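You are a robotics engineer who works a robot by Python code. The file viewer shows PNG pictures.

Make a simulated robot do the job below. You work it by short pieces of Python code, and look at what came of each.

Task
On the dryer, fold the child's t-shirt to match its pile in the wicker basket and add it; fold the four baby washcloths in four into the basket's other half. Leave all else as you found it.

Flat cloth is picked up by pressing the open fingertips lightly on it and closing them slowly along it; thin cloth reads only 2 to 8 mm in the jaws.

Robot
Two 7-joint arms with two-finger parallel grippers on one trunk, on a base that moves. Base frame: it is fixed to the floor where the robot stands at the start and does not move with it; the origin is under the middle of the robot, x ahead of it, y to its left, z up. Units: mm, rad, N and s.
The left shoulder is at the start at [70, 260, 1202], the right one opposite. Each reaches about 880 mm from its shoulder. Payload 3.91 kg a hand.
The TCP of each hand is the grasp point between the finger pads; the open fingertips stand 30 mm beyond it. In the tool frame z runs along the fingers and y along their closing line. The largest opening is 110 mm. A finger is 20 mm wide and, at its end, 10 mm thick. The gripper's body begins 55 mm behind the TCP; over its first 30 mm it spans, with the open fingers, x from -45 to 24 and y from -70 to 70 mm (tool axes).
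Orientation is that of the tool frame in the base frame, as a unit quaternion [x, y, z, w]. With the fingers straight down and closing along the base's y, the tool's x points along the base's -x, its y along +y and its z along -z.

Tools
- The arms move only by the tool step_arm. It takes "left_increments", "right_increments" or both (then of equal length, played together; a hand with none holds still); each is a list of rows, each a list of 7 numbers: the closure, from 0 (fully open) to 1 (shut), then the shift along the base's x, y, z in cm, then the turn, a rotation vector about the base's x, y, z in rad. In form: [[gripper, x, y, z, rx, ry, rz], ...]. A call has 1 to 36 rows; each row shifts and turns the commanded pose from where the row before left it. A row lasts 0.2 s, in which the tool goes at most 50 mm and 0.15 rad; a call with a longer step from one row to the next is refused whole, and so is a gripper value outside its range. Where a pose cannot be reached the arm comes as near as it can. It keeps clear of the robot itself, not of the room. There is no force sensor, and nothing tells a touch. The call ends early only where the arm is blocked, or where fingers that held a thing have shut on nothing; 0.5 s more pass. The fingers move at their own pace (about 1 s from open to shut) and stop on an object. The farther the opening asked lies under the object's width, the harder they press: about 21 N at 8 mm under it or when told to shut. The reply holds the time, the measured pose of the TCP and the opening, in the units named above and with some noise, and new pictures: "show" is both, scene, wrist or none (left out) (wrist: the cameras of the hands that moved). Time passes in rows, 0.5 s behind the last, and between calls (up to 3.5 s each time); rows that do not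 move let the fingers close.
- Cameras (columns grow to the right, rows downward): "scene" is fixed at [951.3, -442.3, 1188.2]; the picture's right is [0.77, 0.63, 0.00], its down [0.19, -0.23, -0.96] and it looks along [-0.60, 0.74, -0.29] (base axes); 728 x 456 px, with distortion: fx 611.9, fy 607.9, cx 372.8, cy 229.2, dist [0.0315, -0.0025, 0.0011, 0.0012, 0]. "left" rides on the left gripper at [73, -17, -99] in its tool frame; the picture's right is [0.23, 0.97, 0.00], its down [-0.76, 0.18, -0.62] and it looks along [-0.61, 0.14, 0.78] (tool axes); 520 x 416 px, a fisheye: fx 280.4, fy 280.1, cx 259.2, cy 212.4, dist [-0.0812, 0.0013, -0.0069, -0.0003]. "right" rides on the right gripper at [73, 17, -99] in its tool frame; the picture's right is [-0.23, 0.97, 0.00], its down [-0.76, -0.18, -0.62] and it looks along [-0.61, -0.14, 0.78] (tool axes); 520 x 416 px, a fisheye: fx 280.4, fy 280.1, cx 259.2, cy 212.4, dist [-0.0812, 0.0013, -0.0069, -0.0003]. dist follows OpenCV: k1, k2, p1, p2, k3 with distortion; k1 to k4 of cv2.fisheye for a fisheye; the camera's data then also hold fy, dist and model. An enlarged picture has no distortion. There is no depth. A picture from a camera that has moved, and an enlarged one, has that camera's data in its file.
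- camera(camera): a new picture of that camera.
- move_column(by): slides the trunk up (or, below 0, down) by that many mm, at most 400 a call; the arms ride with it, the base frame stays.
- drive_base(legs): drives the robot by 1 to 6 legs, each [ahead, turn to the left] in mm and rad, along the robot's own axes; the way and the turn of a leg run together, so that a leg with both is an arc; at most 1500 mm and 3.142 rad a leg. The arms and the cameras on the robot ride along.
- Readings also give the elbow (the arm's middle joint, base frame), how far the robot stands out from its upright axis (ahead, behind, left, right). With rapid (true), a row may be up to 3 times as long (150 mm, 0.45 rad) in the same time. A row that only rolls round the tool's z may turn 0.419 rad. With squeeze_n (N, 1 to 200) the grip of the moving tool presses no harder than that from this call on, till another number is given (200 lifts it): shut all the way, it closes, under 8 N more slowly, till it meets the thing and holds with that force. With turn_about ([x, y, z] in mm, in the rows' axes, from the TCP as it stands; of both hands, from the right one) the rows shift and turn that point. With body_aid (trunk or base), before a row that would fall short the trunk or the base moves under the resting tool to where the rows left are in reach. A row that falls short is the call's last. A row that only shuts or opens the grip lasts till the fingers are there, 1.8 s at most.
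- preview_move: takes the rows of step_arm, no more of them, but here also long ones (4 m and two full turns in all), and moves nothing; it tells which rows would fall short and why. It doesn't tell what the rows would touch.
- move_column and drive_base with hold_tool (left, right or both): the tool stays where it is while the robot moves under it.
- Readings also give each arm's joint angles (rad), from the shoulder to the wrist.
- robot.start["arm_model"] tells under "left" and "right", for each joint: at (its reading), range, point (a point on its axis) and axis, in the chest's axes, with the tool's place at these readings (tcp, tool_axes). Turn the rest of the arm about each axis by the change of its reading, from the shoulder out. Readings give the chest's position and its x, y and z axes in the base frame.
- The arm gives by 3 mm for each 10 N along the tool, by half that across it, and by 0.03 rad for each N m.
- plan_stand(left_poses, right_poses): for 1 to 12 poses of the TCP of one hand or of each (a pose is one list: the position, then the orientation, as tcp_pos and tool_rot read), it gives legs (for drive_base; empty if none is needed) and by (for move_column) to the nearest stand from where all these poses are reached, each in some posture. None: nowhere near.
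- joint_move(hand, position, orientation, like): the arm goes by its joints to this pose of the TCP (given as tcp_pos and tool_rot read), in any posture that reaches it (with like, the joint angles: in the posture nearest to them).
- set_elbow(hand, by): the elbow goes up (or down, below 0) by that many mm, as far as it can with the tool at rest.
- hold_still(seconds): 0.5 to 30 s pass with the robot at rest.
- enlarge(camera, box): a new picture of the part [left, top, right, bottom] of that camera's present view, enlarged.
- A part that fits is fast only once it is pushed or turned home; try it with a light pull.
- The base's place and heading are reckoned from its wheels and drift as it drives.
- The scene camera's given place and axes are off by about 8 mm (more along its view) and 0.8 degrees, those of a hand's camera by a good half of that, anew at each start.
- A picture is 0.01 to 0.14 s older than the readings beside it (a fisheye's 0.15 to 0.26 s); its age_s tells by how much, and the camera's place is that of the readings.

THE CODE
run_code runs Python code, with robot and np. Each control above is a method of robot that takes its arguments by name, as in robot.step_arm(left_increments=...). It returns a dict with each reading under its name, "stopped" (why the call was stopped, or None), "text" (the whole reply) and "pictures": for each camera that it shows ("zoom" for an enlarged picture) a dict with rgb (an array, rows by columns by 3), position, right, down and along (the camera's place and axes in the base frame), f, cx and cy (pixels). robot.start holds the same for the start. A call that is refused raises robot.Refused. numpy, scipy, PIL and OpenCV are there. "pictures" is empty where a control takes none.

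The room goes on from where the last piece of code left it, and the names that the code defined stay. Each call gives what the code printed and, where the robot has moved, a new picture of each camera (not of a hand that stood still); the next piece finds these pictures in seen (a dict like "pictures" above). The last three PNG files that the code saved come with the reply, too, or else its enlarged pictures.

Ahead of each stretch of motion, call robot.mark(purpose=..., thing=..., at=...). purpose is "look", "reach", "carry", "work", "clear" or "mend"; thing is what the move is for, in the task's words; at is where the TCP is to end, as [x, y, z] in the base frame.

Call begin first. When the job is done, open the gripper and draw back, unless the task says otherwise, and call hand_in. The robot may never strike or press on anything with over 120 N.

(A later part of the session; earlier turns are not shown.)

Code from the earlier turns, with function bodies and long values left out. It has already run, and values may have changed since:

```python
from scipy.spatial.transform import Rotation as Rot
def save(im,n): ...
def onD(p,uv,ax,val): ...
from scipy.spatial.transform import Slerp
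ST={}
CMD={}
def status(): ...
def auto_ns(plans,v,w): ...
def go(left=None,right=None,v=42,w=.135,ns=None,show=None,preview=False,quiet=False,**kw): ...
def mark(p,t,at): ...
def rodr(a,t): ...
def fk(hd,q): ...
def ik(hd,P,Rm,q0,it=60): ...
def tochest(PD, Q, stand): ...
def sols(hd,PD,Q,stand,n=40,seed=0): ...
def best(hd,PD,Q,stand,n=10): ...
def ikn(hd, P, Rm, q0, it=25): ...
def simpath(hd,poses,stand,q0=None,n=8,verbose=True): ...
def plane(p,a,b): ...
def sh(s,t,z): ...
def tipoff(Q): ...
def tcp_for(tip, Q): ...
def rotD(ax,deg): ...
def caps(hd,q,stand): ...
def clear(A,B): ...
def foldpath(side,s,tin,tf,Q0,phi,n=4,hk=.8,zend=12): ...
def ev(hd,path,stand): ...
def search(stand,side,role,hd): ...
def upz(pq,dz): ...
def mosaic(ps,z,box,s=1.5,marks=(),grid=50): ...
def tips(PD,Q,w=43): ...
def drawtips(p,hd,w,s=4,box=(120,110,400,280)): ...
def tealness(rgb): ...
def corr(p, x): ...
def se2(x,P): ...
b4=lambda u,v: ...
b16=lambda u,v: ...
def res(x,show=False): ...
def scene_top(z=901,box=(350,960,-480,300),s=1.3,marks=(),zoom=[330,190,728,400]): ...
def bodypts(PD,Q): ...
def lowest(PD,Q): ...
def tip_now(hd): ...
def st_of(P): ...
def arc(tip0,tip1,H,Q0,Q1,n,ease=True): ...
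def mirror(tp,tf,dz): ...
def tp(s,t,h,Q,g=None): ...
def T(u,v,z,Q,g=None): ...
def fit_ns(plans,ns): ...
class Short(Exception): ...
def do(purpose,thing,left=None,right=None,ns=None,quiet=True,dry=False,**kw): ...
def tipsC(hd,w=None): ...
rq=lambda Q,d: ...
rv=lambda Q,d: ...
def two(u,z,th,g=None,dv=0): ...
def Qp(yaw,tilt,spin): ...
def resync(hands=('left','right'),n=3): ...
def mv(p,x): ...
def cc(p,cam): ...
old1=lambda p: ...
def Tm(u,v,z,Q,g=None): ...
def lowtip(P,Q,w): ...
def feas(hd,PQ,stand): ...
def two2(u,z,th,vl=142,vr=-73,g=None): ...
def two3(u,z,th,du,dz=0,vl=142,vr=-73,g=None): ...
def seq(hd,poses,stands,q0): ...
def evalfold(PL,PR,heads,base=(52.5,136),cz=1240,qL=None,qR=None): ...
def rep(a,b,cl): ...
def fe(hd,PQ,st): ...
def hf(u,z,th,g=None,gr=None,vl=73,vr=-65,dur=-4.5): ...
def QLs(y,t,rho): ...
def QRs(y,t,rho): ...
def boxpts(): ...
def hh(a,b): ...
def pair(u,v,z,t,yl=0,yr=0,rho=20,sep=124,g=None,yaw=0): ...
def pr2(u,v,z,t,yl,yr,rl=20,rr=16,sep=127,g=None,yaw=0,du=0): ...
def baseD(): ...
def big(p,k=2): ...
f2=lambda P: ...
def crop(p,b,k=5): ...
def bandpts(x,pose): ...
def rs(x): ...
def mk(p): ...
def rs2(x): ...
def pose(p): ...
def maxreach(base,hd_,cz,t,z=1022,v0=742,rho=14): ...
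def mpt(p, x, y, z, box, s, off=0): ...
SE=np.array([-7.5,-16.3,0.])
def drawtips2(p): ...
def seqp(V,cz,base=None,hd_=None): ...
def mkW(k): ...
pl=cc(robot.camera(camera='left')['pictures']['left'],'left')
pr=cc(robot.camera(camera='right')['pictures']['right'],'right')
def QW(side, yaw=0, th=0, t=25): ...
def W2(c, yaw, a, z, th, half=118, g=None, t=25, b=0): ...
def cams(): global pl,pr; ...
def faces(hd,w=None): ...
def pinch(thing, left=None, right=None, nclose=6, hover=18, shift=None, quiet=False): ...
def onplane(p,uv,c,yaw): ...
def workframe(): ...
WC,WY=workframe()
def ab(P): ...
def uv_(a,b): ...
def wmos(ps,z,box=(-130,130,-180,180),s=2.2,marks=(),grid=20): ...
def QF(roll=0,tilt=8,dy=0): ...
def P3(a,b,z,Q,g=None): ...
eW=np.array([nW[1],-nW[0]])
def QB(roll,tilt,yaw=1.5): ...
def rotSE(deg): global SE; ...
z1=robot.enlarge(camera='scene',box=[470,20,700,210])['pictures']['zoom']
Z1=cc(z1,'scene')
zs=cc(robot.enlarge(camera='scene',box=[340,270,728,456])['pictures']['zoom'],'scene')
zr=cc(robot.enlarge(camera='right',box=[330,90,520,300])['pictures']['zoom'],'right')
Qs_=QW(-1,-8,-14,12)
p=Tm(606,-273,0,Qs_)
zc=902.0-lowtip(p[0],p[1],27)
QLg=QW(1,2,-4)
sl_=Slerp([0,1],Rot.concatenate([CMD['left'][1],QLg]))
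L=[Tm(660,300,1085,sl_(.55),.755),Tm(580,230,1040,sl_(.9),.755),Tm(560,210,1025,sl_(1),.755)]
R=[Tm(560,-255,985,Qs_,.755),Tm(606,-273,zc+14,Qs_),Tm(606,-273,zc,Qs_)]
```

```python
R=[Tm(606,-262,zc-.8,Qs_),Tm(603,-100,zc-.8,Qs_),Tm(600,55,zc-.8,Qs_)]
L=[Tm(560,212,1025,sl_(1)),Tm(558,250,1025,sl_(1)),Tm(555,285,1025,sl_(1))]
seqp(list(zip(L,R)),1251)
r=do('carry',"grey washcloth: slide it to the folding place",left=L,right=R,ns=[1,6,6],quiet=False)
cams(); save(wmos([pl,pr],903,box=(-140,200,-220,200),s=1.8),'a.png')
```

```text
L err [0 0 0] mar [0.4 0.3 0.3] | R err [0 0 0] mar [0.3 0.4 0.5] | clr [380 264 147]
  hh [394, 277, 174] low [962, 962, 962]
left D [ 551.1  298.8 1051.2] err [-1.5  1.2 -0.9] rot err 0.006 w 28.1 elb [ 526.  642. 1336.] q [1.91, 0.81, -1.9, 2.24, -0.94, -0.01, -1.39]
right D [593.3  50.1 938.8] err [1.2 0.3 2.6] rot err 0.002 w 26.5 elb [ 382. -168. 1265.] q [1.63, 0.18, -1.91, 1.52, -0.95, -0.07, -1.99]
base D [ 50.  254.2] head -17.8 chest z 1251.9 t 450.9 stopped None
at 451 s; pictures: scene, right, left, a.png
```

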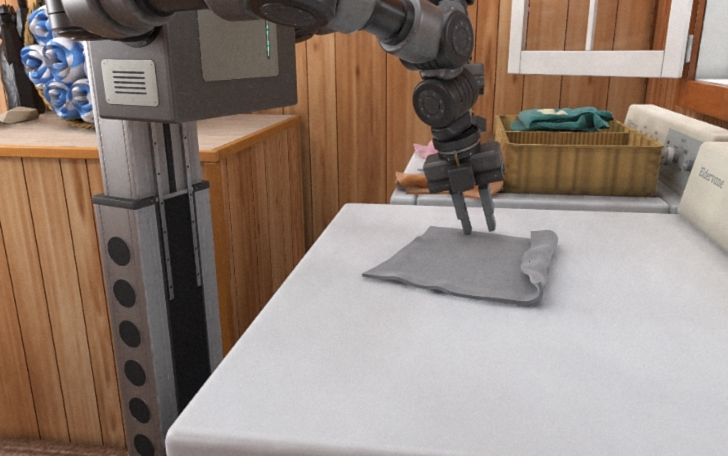

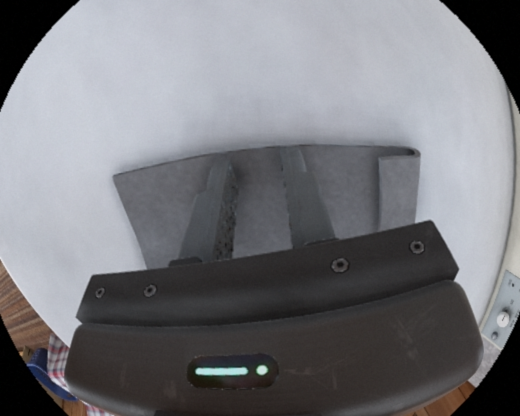

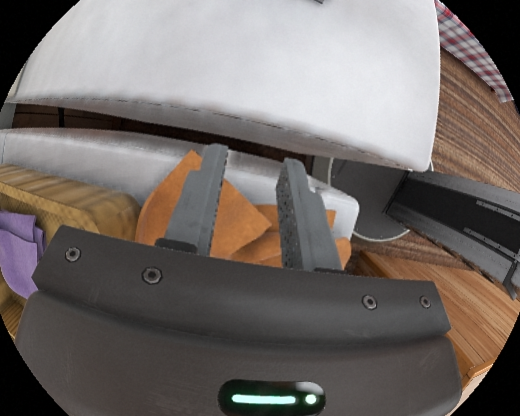

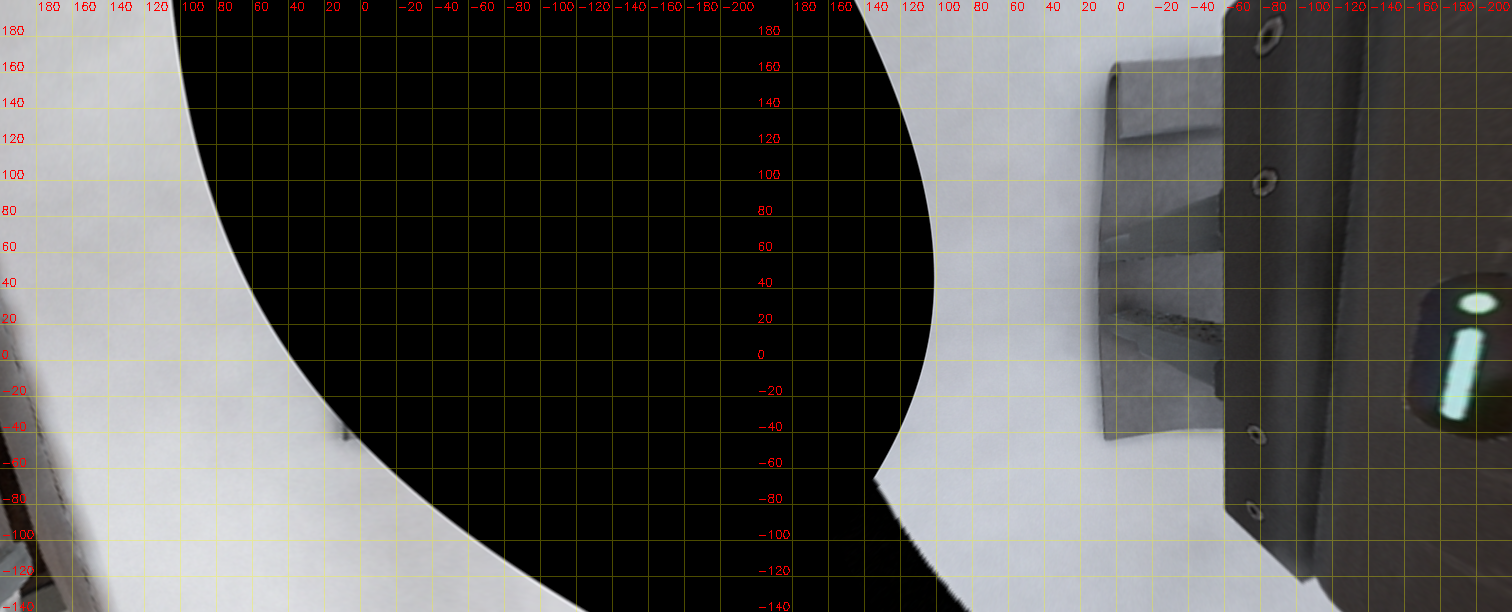

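```python
sc=cc(robot.camera(camera='scene')['pictures']['scene'],'scene'); print(ab(onD(sc,[[363,275],[430,227]],2,902)).round())
L=[P3(-50,170,1000,QW(1,WY,-4)),P3(-40,70,975,QW(1,WY,-4)),P3(-36,-3,950,QW(1,WY,-3),.755)]
R=[P3(30,-25,945,QW(-1,-10,-12,14)),P3(-10,-150,965,QW(-1,WY,-6,21)),P3(-34,-229,950,QW(-1,WY,-3),.755)]
seqp(list(zip(L,R)),1251)
r=do('reach',"grey washcloth's two near corners",left=L,right=R,ns=[3,3,3],quiet=False)
cams(); save(np.hstack([wmos([pl],903,box=(-90,30,-60,60),s=5,marks=faces('left')),wmos([pr],903,box=(-90,30,-290,-170),s=5,marks=faces('right'))]),'a.png')
```

```text
[[ -33. -246.]
 [ -38.   -6.]]
L err [0 0 0] mar [0.3 0.5 0.6] | R err [0 0 0] mar [0.5 0.5 0.5] | clr [117 137 152]
  hh [129, 152, 167] low [1000, 1021, 1004]
left D [528.4  89.4 976. ] err [-1.8  0.  -1.2] rot err 0.003 w 28.1 elb [ 567.  425. 1287.] q [1.69, 0.24, -1.9, 1.76, -0.82, 0.04, -1.62]
right D [ 456.3 -151.6  978. ] err [ 1.  -1.   0.8] rot err 0.006 w 26.5 elb [ 200. -357. 1274.] q [1.7, 0.89, -1.89, 1.87, -0.94, 0.21, -2.13]
base D [ 50.  254.2] head -17.8 chest z 1251.5 t 454.0 stopped None
at 454 s; pictures: scene, right, left, a.png
```

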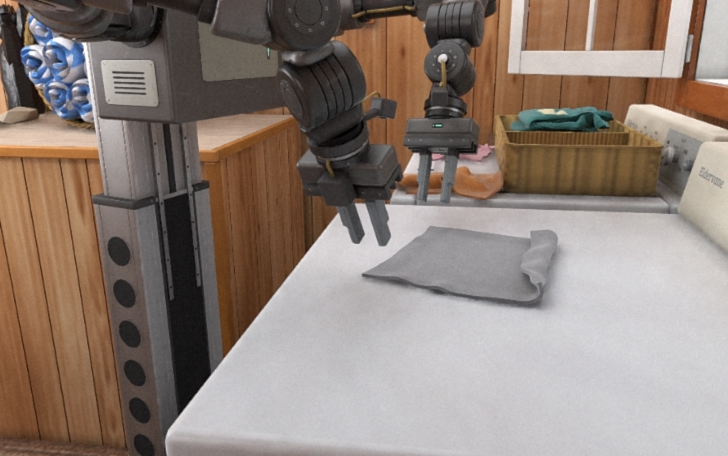

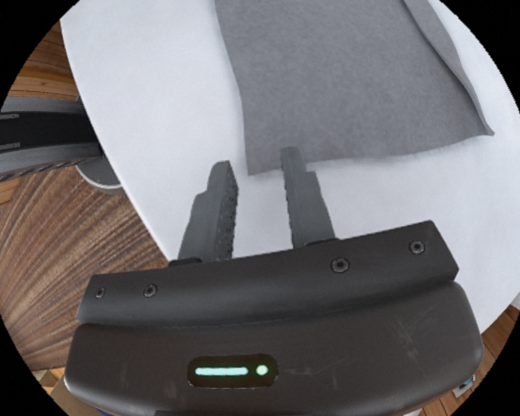

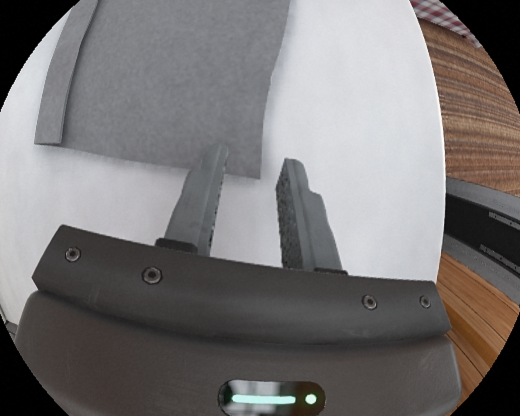

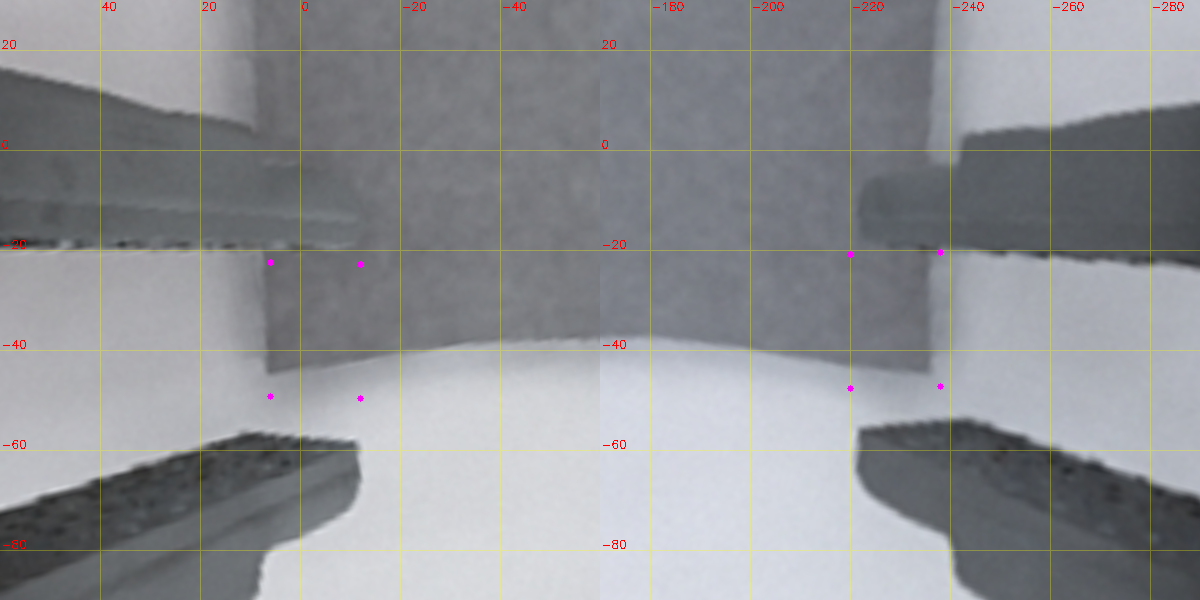

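```python
r=pinch("grey washcloth's two near corners",left=(*uv_(-32,-6.5),904.3,QW(1,WY,-5),.755,eW),right=(*uv_(-34.5,-222),904.3,QW(-1,WY,-5),.755,eW))
assert ST['left_width']>1.5 and ST['right_width']>1.5
W=[W2(WC,WY,-18,965,-3,107,b=-110),W2(WC,WY,-10,1080,-1,107,b=-85),W2(WC,WY,-30,1170,0,107,b=-40),W2(WC,WY,-62,1172,0,107,b=-25)]
r=do('work',"grey washcloth: lift and let it hang open",left=[w[0] for w in W],right=[w[1] for w in W],ns=[2,3,3,2],quiet=False)
z1=robot.enlarge(camera='scene',box=[300,20,640,300])['pictures']['zoom']; Z1=cc(z1,'scene'); save(z1['rgb'],'b.png')
```

```text
left D [538.1  80.9 933.3] err [-3.  -1.3  1.9] rot err 0.009 w 5.5 elb [ 567.  416. 1255.] q [1.61, 0.22, -1.93, 1.68, -0.76, -0.03, -1.71]
right D [ 465.  -147.8  933.5] err [-0.1 -1.4  2.1] rot err 0.006 w 2.0 elb [ 210. -352. 1247.] q [1.59, 0.86, -1.9, 1.82, -0.86, 0.12, -2.2]
base D [ 50.  254.2] head -17.8 chest z 1251.6 t 462.5 stopped None
left D [ 530.8  178.8 1199.7] err [-1.9  1.   0.5] rot err 0.006 w 5.5 elb [ 527.  531. 1423.] q [2.1, 0.49, -1.7, 1.9, -1.04, 0.51, -1.52]
right D [ 459.6  -50.1 1200.7] err [-0.1  0.   1.5] rot err 0.006 w 2.0 elb [ 230. -306. 1398.] q [2.07, 0.69, -1.64, 1.93, -1.19, 0.55, -1.7]
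base D [ 50.  254.2] head -17.8 chest z 1251.0 t 465.8 stopped None
at 466 s; pictures: scene, right, left, b.png
```

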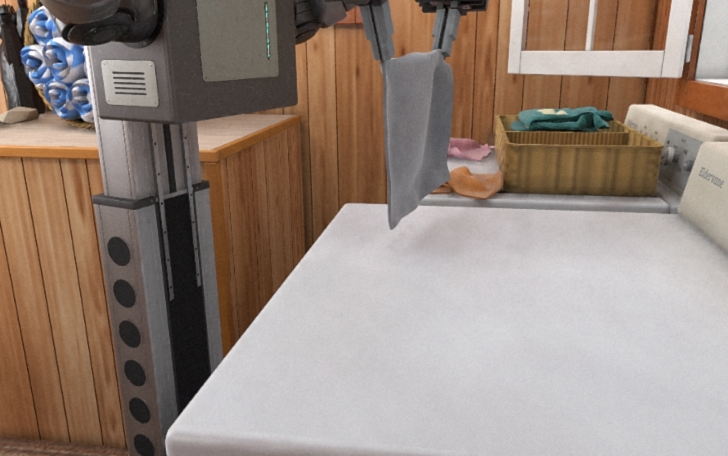

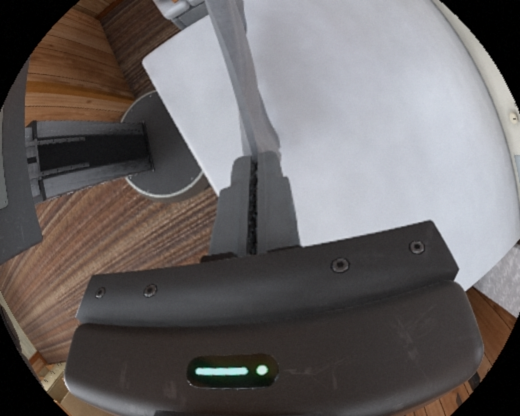

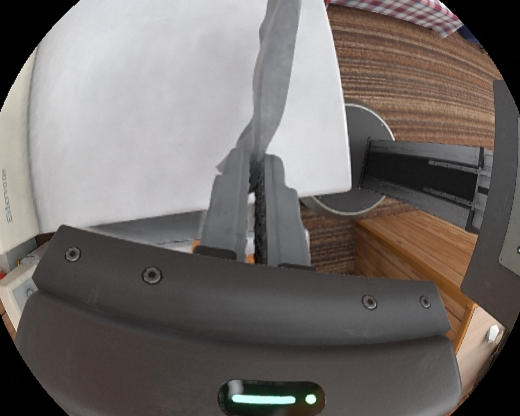

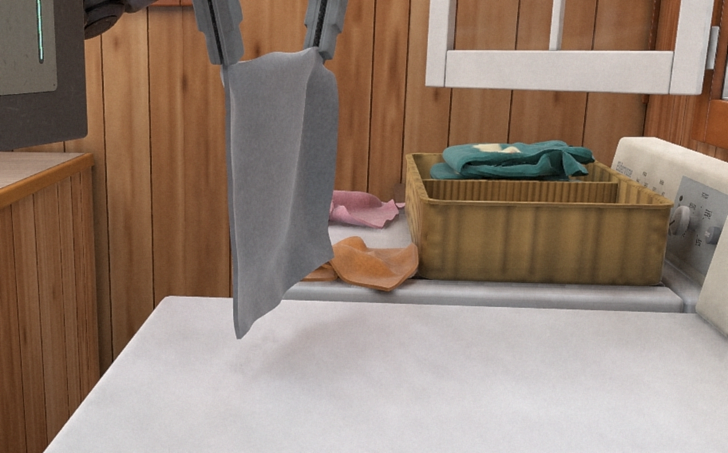

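```python
def layout(name,b0=-25,half=107,first=True):
    W=[W2(WC,WY,-70,1146,0,half,b=b0),W2(WC,WY,-32,1125,0,half,b=b0),W2(WC,WY,28,1068,2,half,b=b0),W2(WC,WY,88,1008,4,half,b=b0)]
    r=do('work',name+": lay out and fold in half",left=[w[0] for w in W],right=[w[1] for w in W],ns=[2,2,3,3],quiet=False)
    cams(); save(wmos([pl,pr],903,box=(-130,130,-200,160)),'a.png')
    z1=robot.enlarge(camera='scene',box=[340,100,620,290])['pictures']['zoom']; save(z1['rgb'],'b.png')
layout("grey washcloth",half=108)
```

```text
left D [ 677.2  132.9 1034.2] err [-0.6  0.5 -0.9] rot err 0.002 w 5.1 elb [ 562.  422. 1321.] q [1.79, 0.23, -2.01, 1.16, -0.91, 0.64, -2.0]
right D [ 605.9  -98.3 1036. ] err [ 1.9 -0.9  0.9] rot err 0.004 w 2.0 elb [ 338. -235. 1312.] q [1.77, 0.39, -1.94, 1.17, -1.06, 0.62, -2.21]
base D [ 50.  254.2] head -17.8 chest z 1250.1 t 471.0 stopped None
at 471 s; pictures: scene, right, left, a.png, b.png
```

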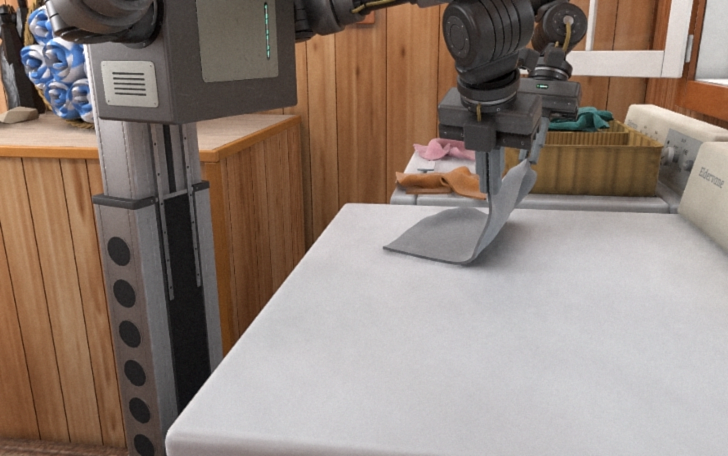

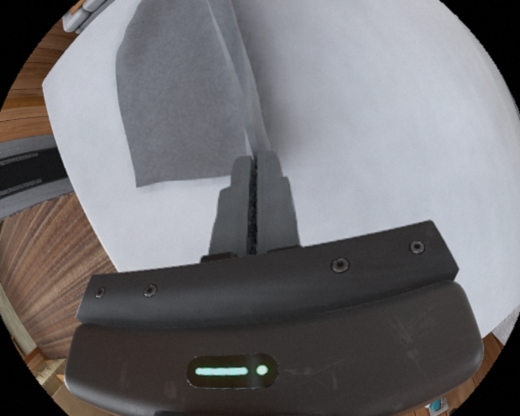

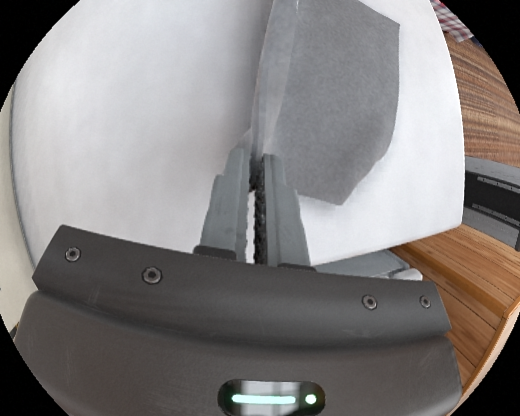

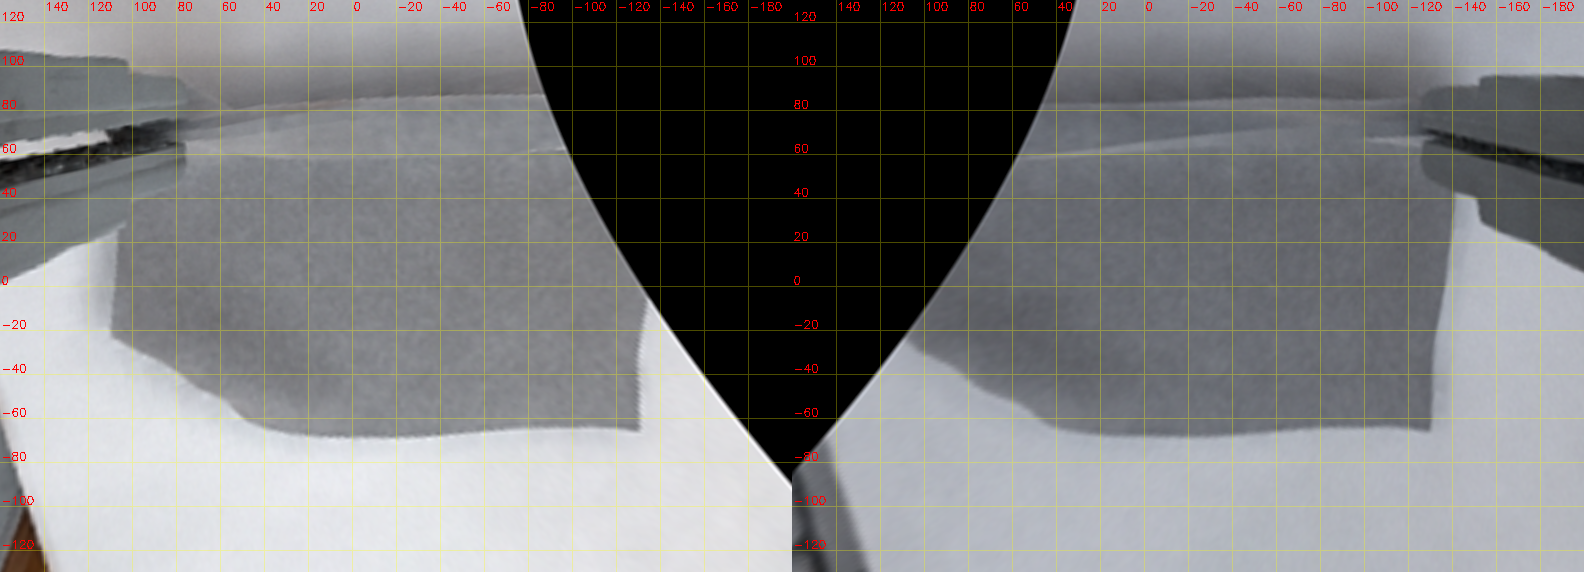

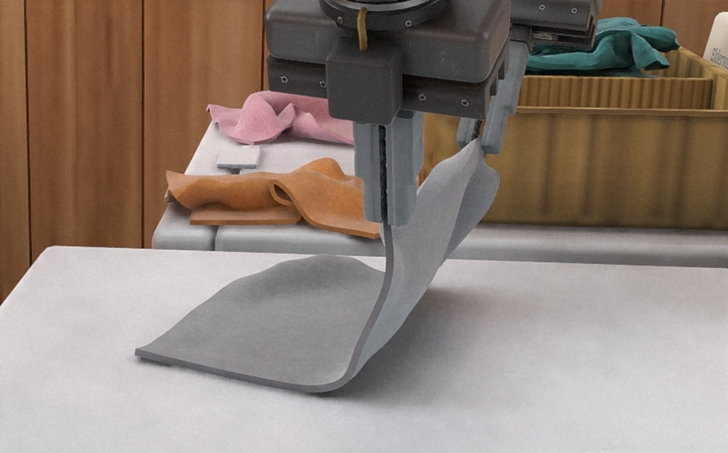

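```python
W=[W2(WC,WY,70,1085,2,109,b=-25),W2(WC,WY,72,1158,-2,110,b=-25)]
r=do('mend',"grey washcloth: lift it to free a tucked corner",left=[w[0] for w in W],right=[w[1] for w in W],ns=[3,3],quiet=False)
z1=robot.enlarge(camera='scene',box=[380,30,680,300])['pictures']['zoom']; Z1=cc(z1,'scene'); save(z1['rgb'],'b.png')
cams(); save(wmos([pl,pr],925,box=(-40,170,-200,160)),'a.png')
```

```text
left D [ 659.2  140.7 1184.1] err [-1.2  0.7 -1.1] rot err 0.005 w 5.1 elb [ 535.  453. 1414.] q [2.05, 0.29, -1.91, 1.31, -1.03, 0.68, -1.92]
right D [ 587.3  -93.9 1186.3] err [ 1.9 -0.3  1.1] rot err 0.007 w 2.0 elb [ 299. -243. 1400.] q [2.03, 0.45, -1.85, 1.31, -1.2, 0.66, -2.13]
base D [ 50.  254.2] head -17.8 chest z 1250.1 t 472.8 stopped None
at 473 s; pictures: scene, right, left, b.png, a.png
```

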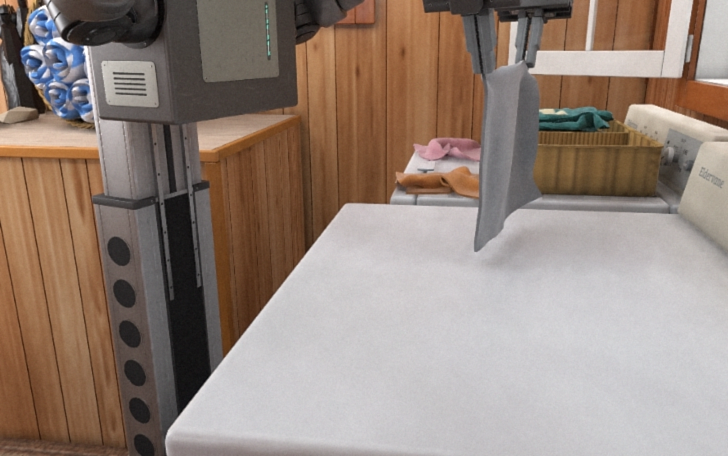

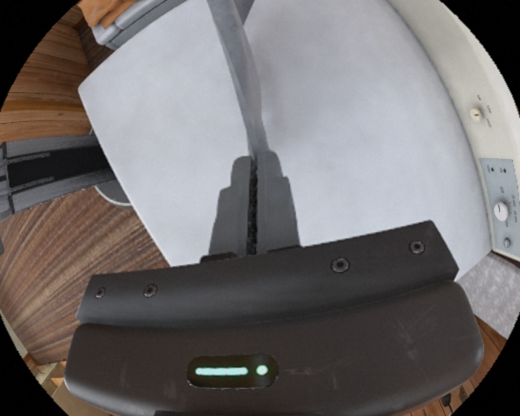

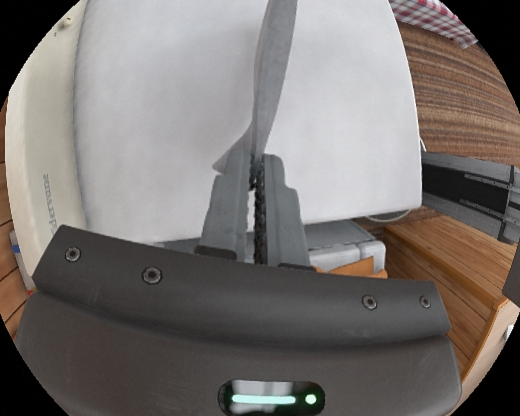

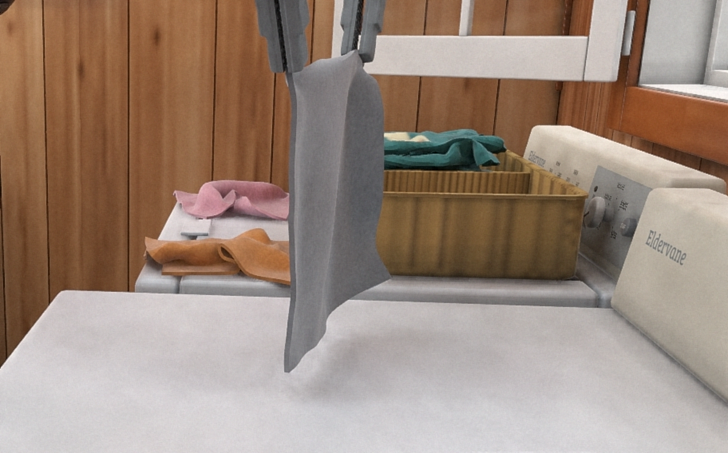

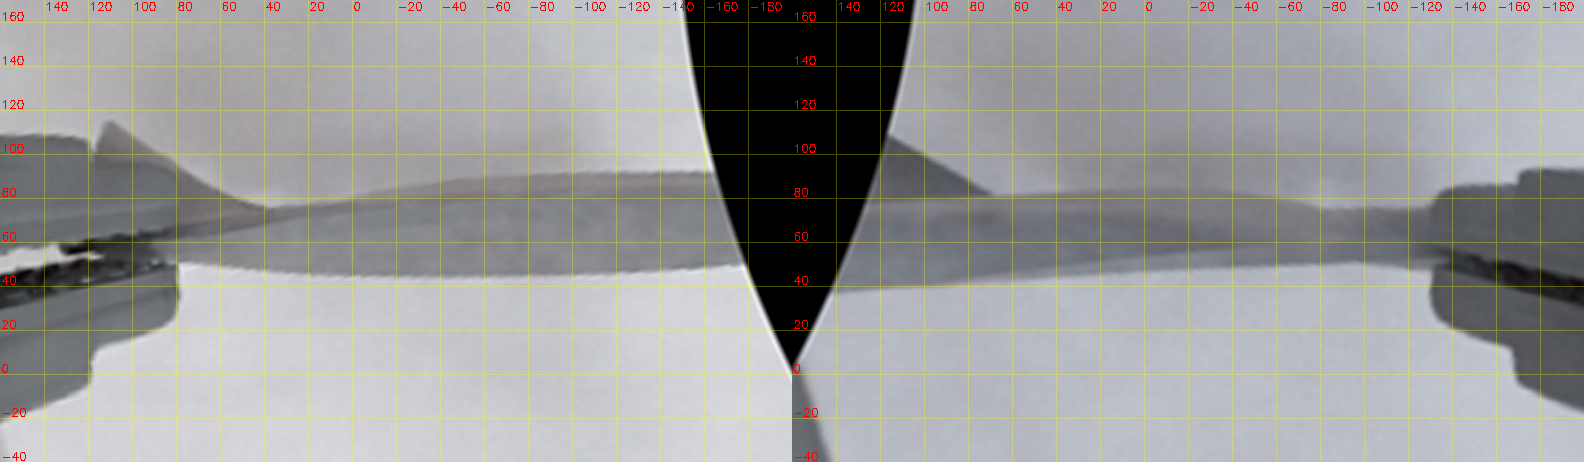

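```python
W=[W2(WC,WY,62,1143,-2,109,b=-25),W2(WC,WY,25,1123,-2,109,b=-25),W2(WC,WY,-35,1066,-3,109,b=-25),W2(WC,WY,-92,1008,-4,109,b=-25)]
r=do('work',"grey washcloth: lay out and fold in half",left=[w[0] for w in W],right=[w[1] for w in W],ns=[1,2,3,3],quiet=False)
cams(); save(wmos([pl,pr],903,box=(-130,130,-200,160)),'a.png')
z1=robot.enlarge(camera='scene',box=[320,100,600,290])['pictures']['zoom']; save(z1['rgb'],'b.png')
```

```text
left D [ 502.7  189.5 1034.9] err [-0.3  0.  -0.2] rot err 0.004 w 5.1 elb [ 562.  528. 1329.] q [1.82, 0.51, -1.84, 2.13, -0.89, 0.02, -1.52]
right D [ 430.3  -42.7 1035.6] err [ 1.6 -0.4  0.5] rot err 0.004 w 2.0 elb [ 239. -332. 1304.] q [1.77, 0.76, -1.76, 2.18, -1.0, 0.08, -1.71]
base D [ 50.  254.2] head -17.8 chest z 1251.5 t 477.5 stopped None
at 478 s; pictures: scene, right, left, a.png, b.png
```

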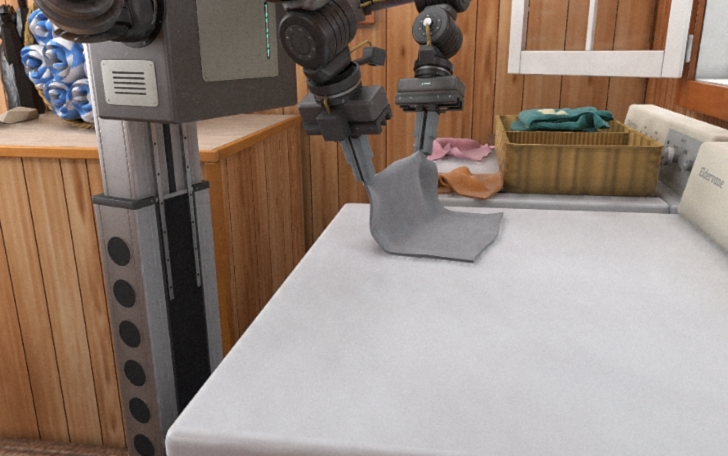

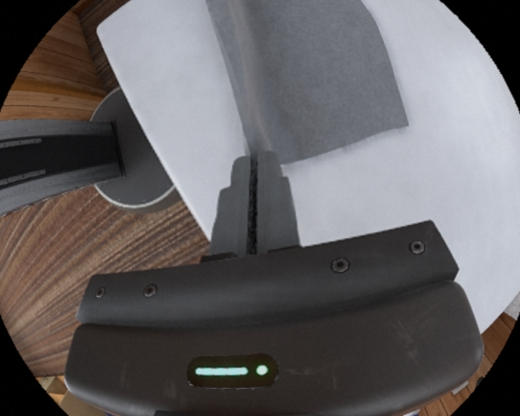

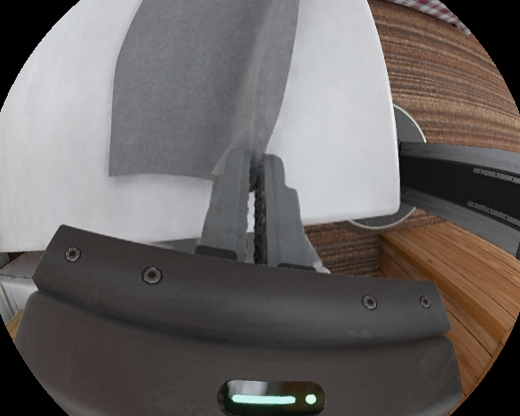

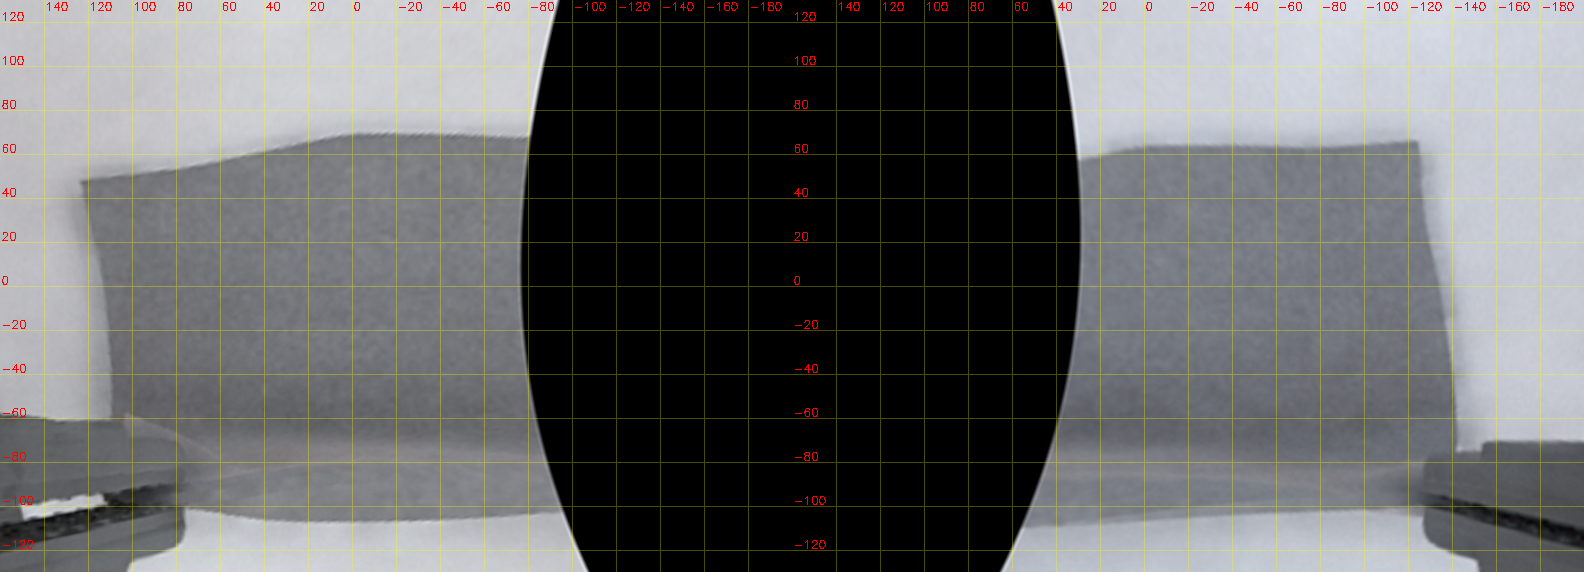

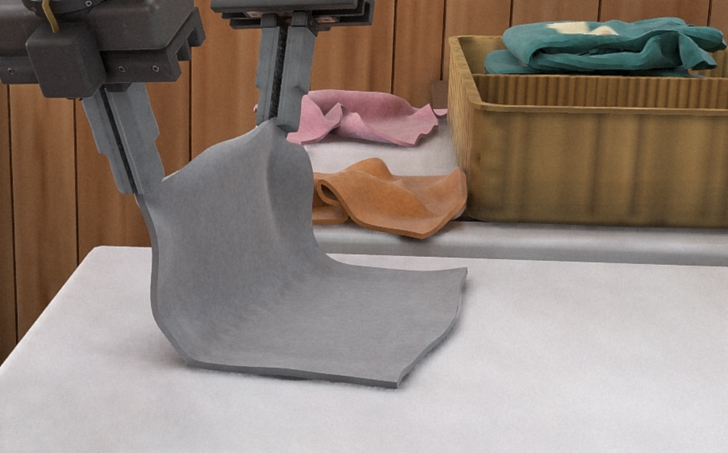

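```python
def W2b(a,z,th,b,dy,half=108.5,g=None): return W2(uv_(a,b),WY+dy,0,z,th,half,g)
W=[W2b(-55,1003,0,-21,1),W2b(-15,989,6,-16,3),W2b(20,957,12,-11,5.5),W2b(37,930,17,-8,7),W2b(43,916,19,-7.5,7.5)]
seqp(W,1251)
r=do('work',"grey washcloth: fold in half",left=[w[0] for w in W],right=[w[1] for w in W],ns=[1,2,2,1,1],quiet=False)
cams(); save(wmos([pl,pr],906,box=(-110,110,-180,180)),'a.png')
z1=robot.enlarge(camera='scene',box=[360,150,560,280])['pictures']['zoom']; Z1=cc(z1,'scene'); save(z1['rgb'],'b.png')
```

```text
L err [0 0 0 0 0] mar [0.4 0.6 0.6 0.6 0.6] | R err [0 0 0 0 0] mar [0.4 0.4 0.4 0.4 0.3] | clr [143 143 143 143 143]
  hh [158, 158, 158, 158, 158] low [1061, 1039, 999, 965, 948]
left D [630.9 166.7 941.6] err [-1.   0.6 -0.1] rot err 0.004 w 5.1 elb [ 571.  445. 1254.] q [1.61, 0.29, -1.98, 1.21, -0.92, 0.65, -1.88]
right D [590.1 -72.2 942.4] err [1.5 0.2 0.7] rot err 0.008 w 2.0 elb [ 392. -147. 1250.] q [1.62, 0.11, -2.26, 0.76, -1.06, 1.06, -2.4]
base D [ 50.  254.2] head -17.8 chest z 1251.5 t 479.6 stopped None
at 480 s; pictures: scene, right, left, a.png, b.png
```

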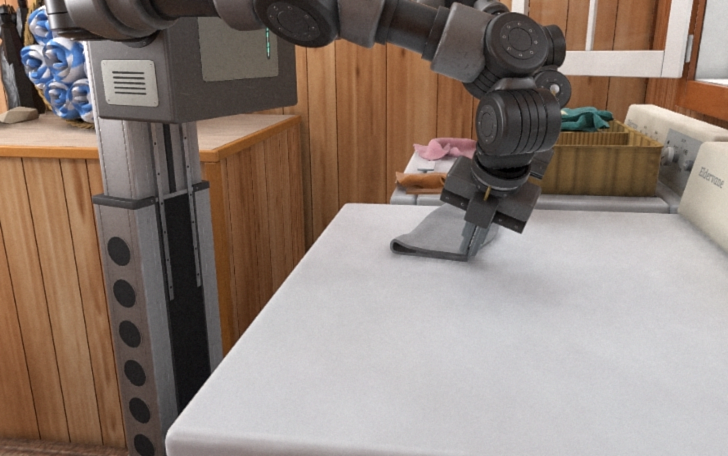

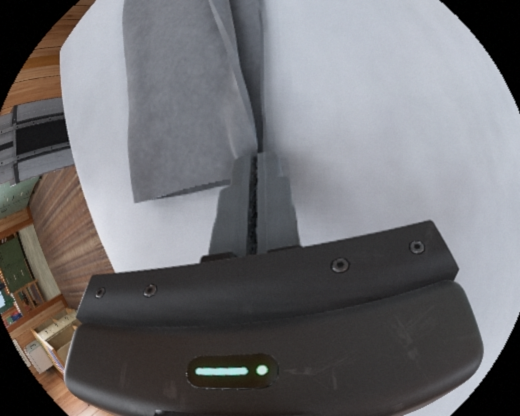

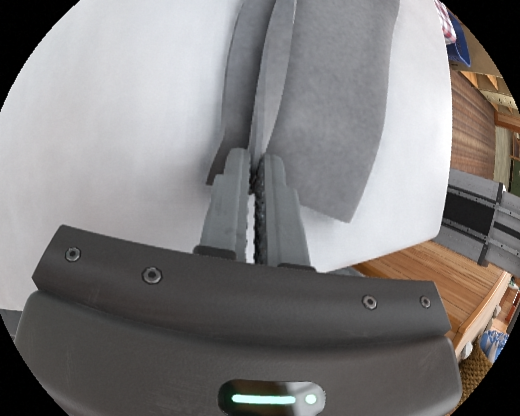

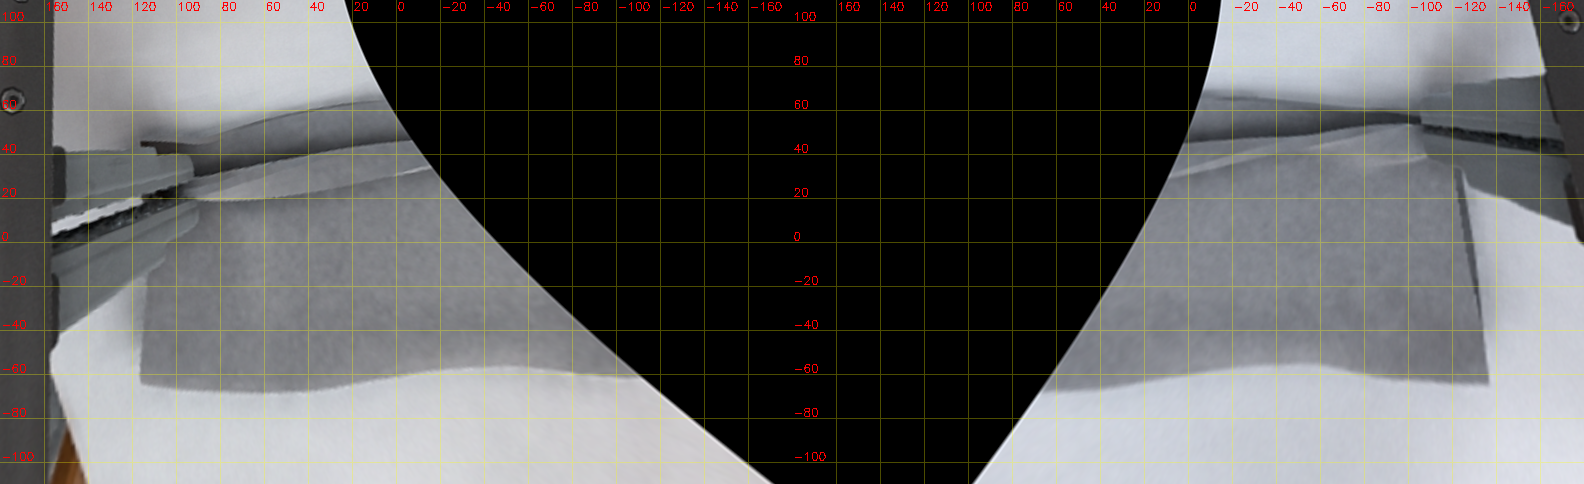

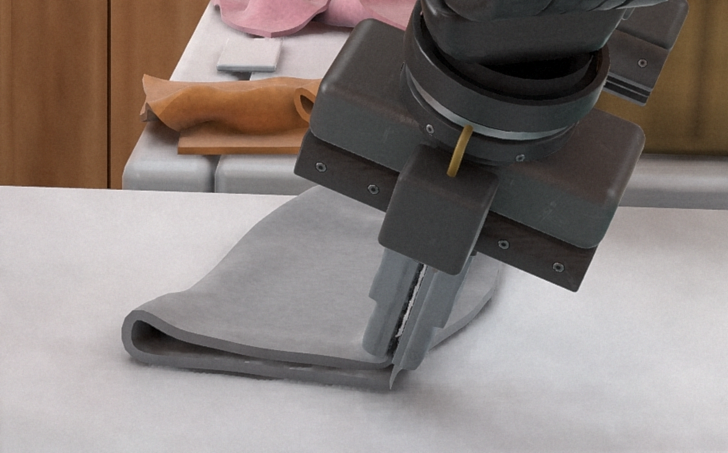

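```python
w1=W2b(52,915,19,-7.5,7,g=.80); w2=W2b(68,935,14,-7.5,6,112,g=.78)
QM=QF(0,8,2); sl_=Slerp([0,1],Rot.concatenate([w2[0][1],QM]))
L=[w1[0],w2[0],P3(35,70,985,sl_(.5),.68),P3(-4,-5,965,QM,.56)]
R=[w1[1],w2[1],P3(30,-190,1010,QW(-1,WY,2),.76),P3(-50,-230,1060,QW(-1,WY,0),.755)]
seqp(list(zip(L,R)),1251)
r=do('reach',"half-folded grey washcloth's middle",left=L,right=R,ns=[3,2,5,5],quiet=False)
cams(); save(wmos([pl,pr],907,box=(-110,110,-180,180),marks=faces('left')),'a.png')
z1=robot.enlarge(camera='scene',box=[360,150,560,280])['pictures']['zoom']; Z1=cc(z1,'scene'); save(z1['rgb'],'b.png')
```

```text
L err [0 0 0 0] mar [0.6 0.6 0.4 0.3] | R err [0 0 0 0] mar [0.3 0.3 0.4 0.4] | clr [143 150 196 141]
  hh [158, 165, 188, 157] low [947, 974, 1043, 1043]
left D [552.   66.8 994.3] err [-1.6  0.5 -0.4] rot err 0.009 w 48.4 elb [ 521.  303. 1327.] q [1.8, -0.1, -1.93, 1.45, -1.22, 0.13, 0.04]
right D [ 441.3 -148.2 1087.9] err [ 0.2 -1.1  0.7] rot err 0.009 w 26.1 elb [ 185. -355. 1330.] q [1.91, 0.9, -1.79, 1.93, -1.14, 0.41, -2.0]
base D [ 50.  254.2] head -17.8 chest z 1251.4 t 483.5 stopped None
at 484 s; pictures: scene, right, left, a.png, b.png
```

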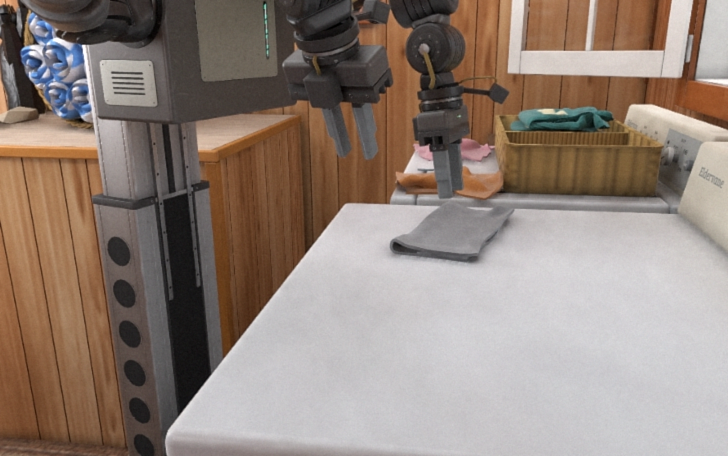

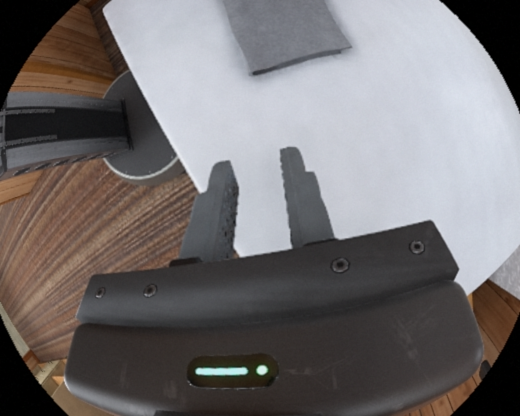

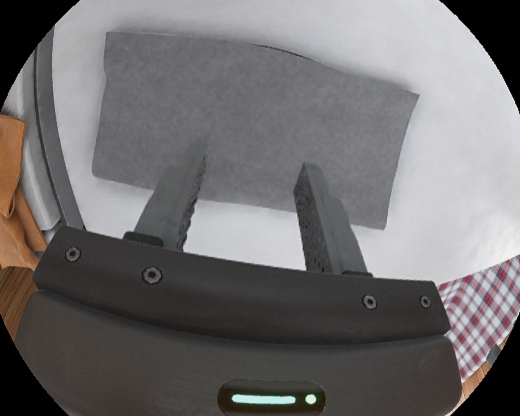

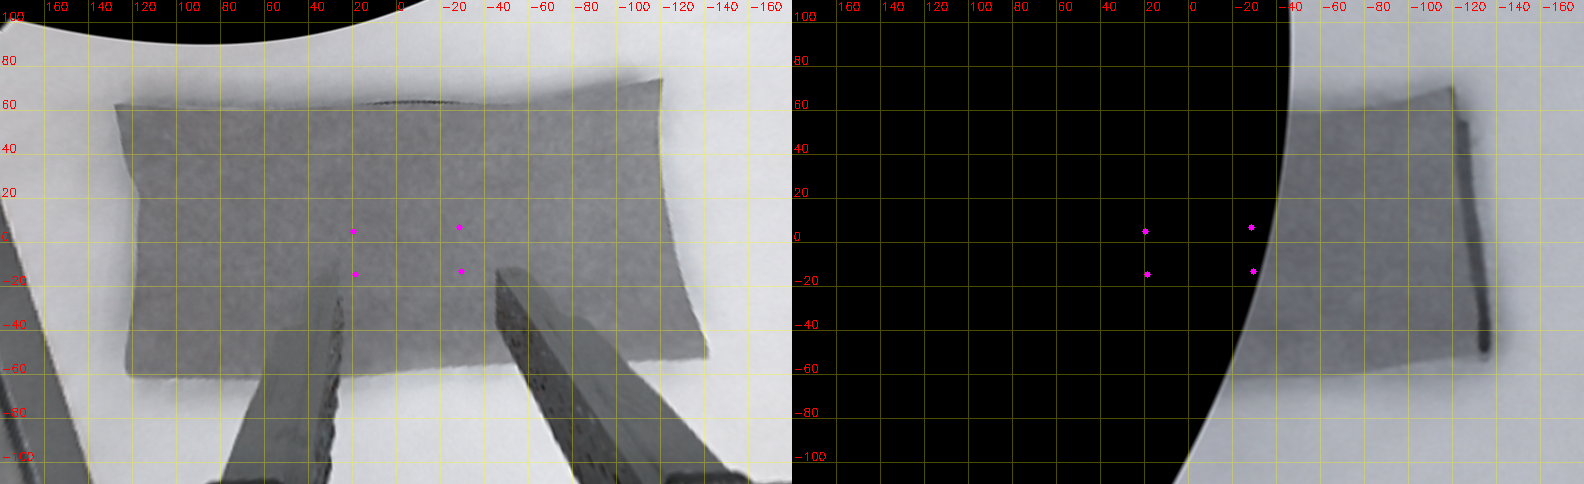

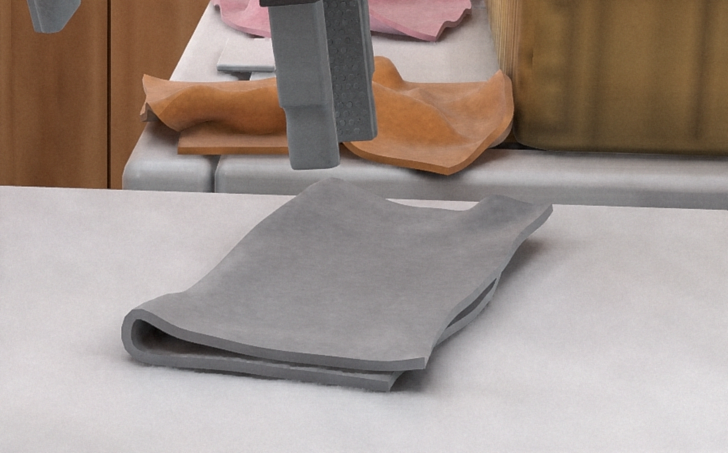

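```python
QM=QF(0,8,3)
r=pinch("half-folded grey washcloth's middle",left=(*uv_(3,-5.5),905,QM,.58,(0,0)),nclose=8,hover=20)
r=do('work',"grey washcloth: fold in four",left=[P3(3,-5.5,955,QM)],ns=[3],quiet=False)
z1=robot.enlarge(camera='scene',box=[360,130,580,280])['pictures']['zoom']; Z1=cc(z1,'scene'); save(z1['rgb'],'b.png')
save(robot.enlarge(camera='right',box=[200,0,400,150])['pictures']['zoom']['rgb'],'a.png')
```

```text
left D [559.2  63.8 937.3] err [-0.9  0.2  2.6] rot err 0.009 w 7.0 elb [ 522.  294. 1285.] q [1.7, -0.13, -1.99, 1.36, -1.16, 0.06, -0.0]
right D [ 441.6 -147.6 1088.4] err [ 0.4 -0.5  1.2] rot err 0.009 w 26.1 elb [ 185. -355. 1331.] q [1.91, 0.9, -1.79, 1.92, -1.14, 0.42, -2.0]
base D [ 50.  254.2] head -17.8 chest z 1251.5 t 488.3 stopped None
left D [559.4  63.9 984.4] err [-0.6  0.3 -0.3] rot err 0.007 w 6.6 elb [ 521.  299. 1317.] q [1.78, -0.12, -1.94, 1.4, -1.22, 0.12, 0.01]
right D [ 442.3 -147.7 1088.2] err [ 1.2 -0.6  1. ] rot err 0.008 w 26.1 elb [ 185. -355. 1331.] q [1.91, 0.9, -1.79, 1.92, -1.14, 0.42, -2.0]
base D [ 50.  254.2] head -17.8 chest z 1251.4 t 489.4 stopped None
at 489 s; pictures: scene, left, b.png, a.png
```

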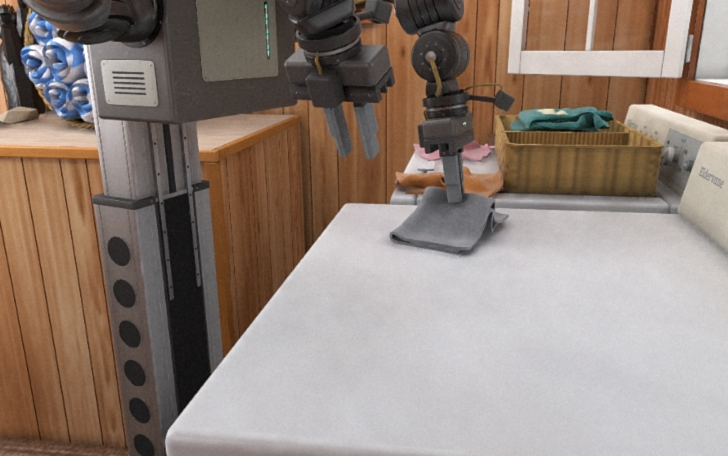

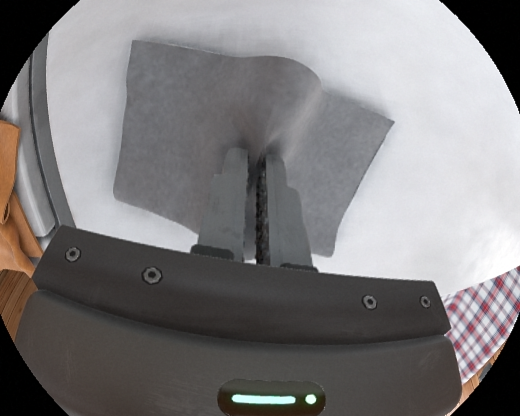

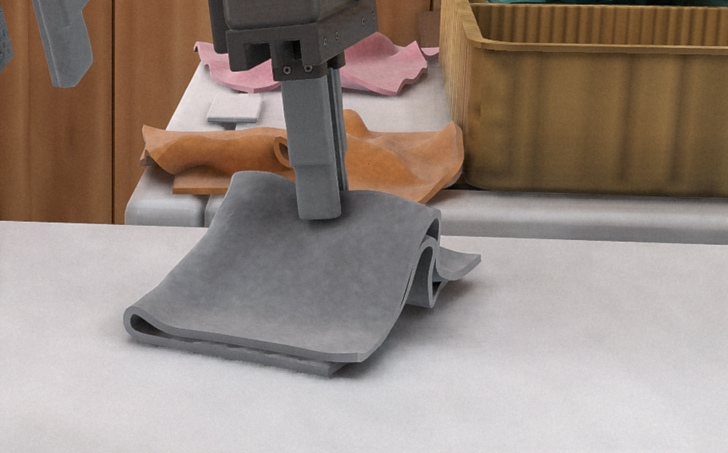

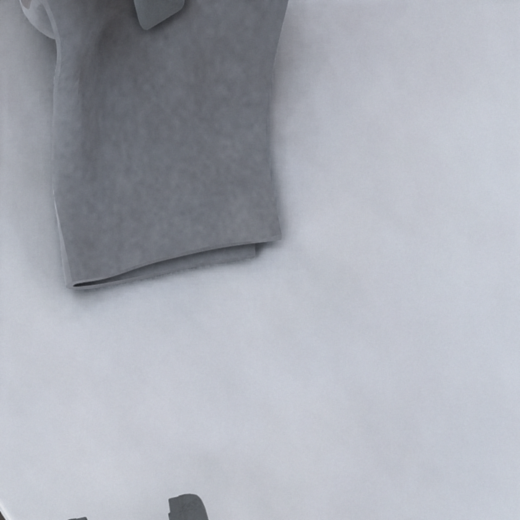

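```python
r=do('work',"grey washcloth: fold in four",left=[P3(3,-5.5,1010,QM),P3(5,0,1065,QF(-6,9,5))],ns=[2,2],quiet=False)
z1=robot.enlarge(camera='scene',box=[360,70,600,280])['pictures']['zoom']; Z1=cc(z1,'scene'); save(z1['rgb'],'b.png')
save(robot.enlarge(camera='left',box=[150,20,370,260])['pictures']['zoom']['rgb'],'a.png')
```

```text
left D [ 562.5   72.2 1093.6] err [-1.3  1.  -0.9] rot err 0.005 w 6.6 elb [ 517.  343. 1396.] q [1.99, -0.01, -1.87, 1.53, -1.2, 0.26, 0.09]
right D [ 442.3 -148.  1088. ] err [ 1.1 -0.9  0.8] rot err 0.009 w 26.1 elb [ 185. -355. 1331.] q [1.91, 0.9, -1.79, 1.92, -1.14, 0.42, -2.0]
base D [ 50.  254.2] head -17.8 chest z 1251.4 t 491.4 stopped None
at 492 s; pictures: scene, left, b.png, a.png
```

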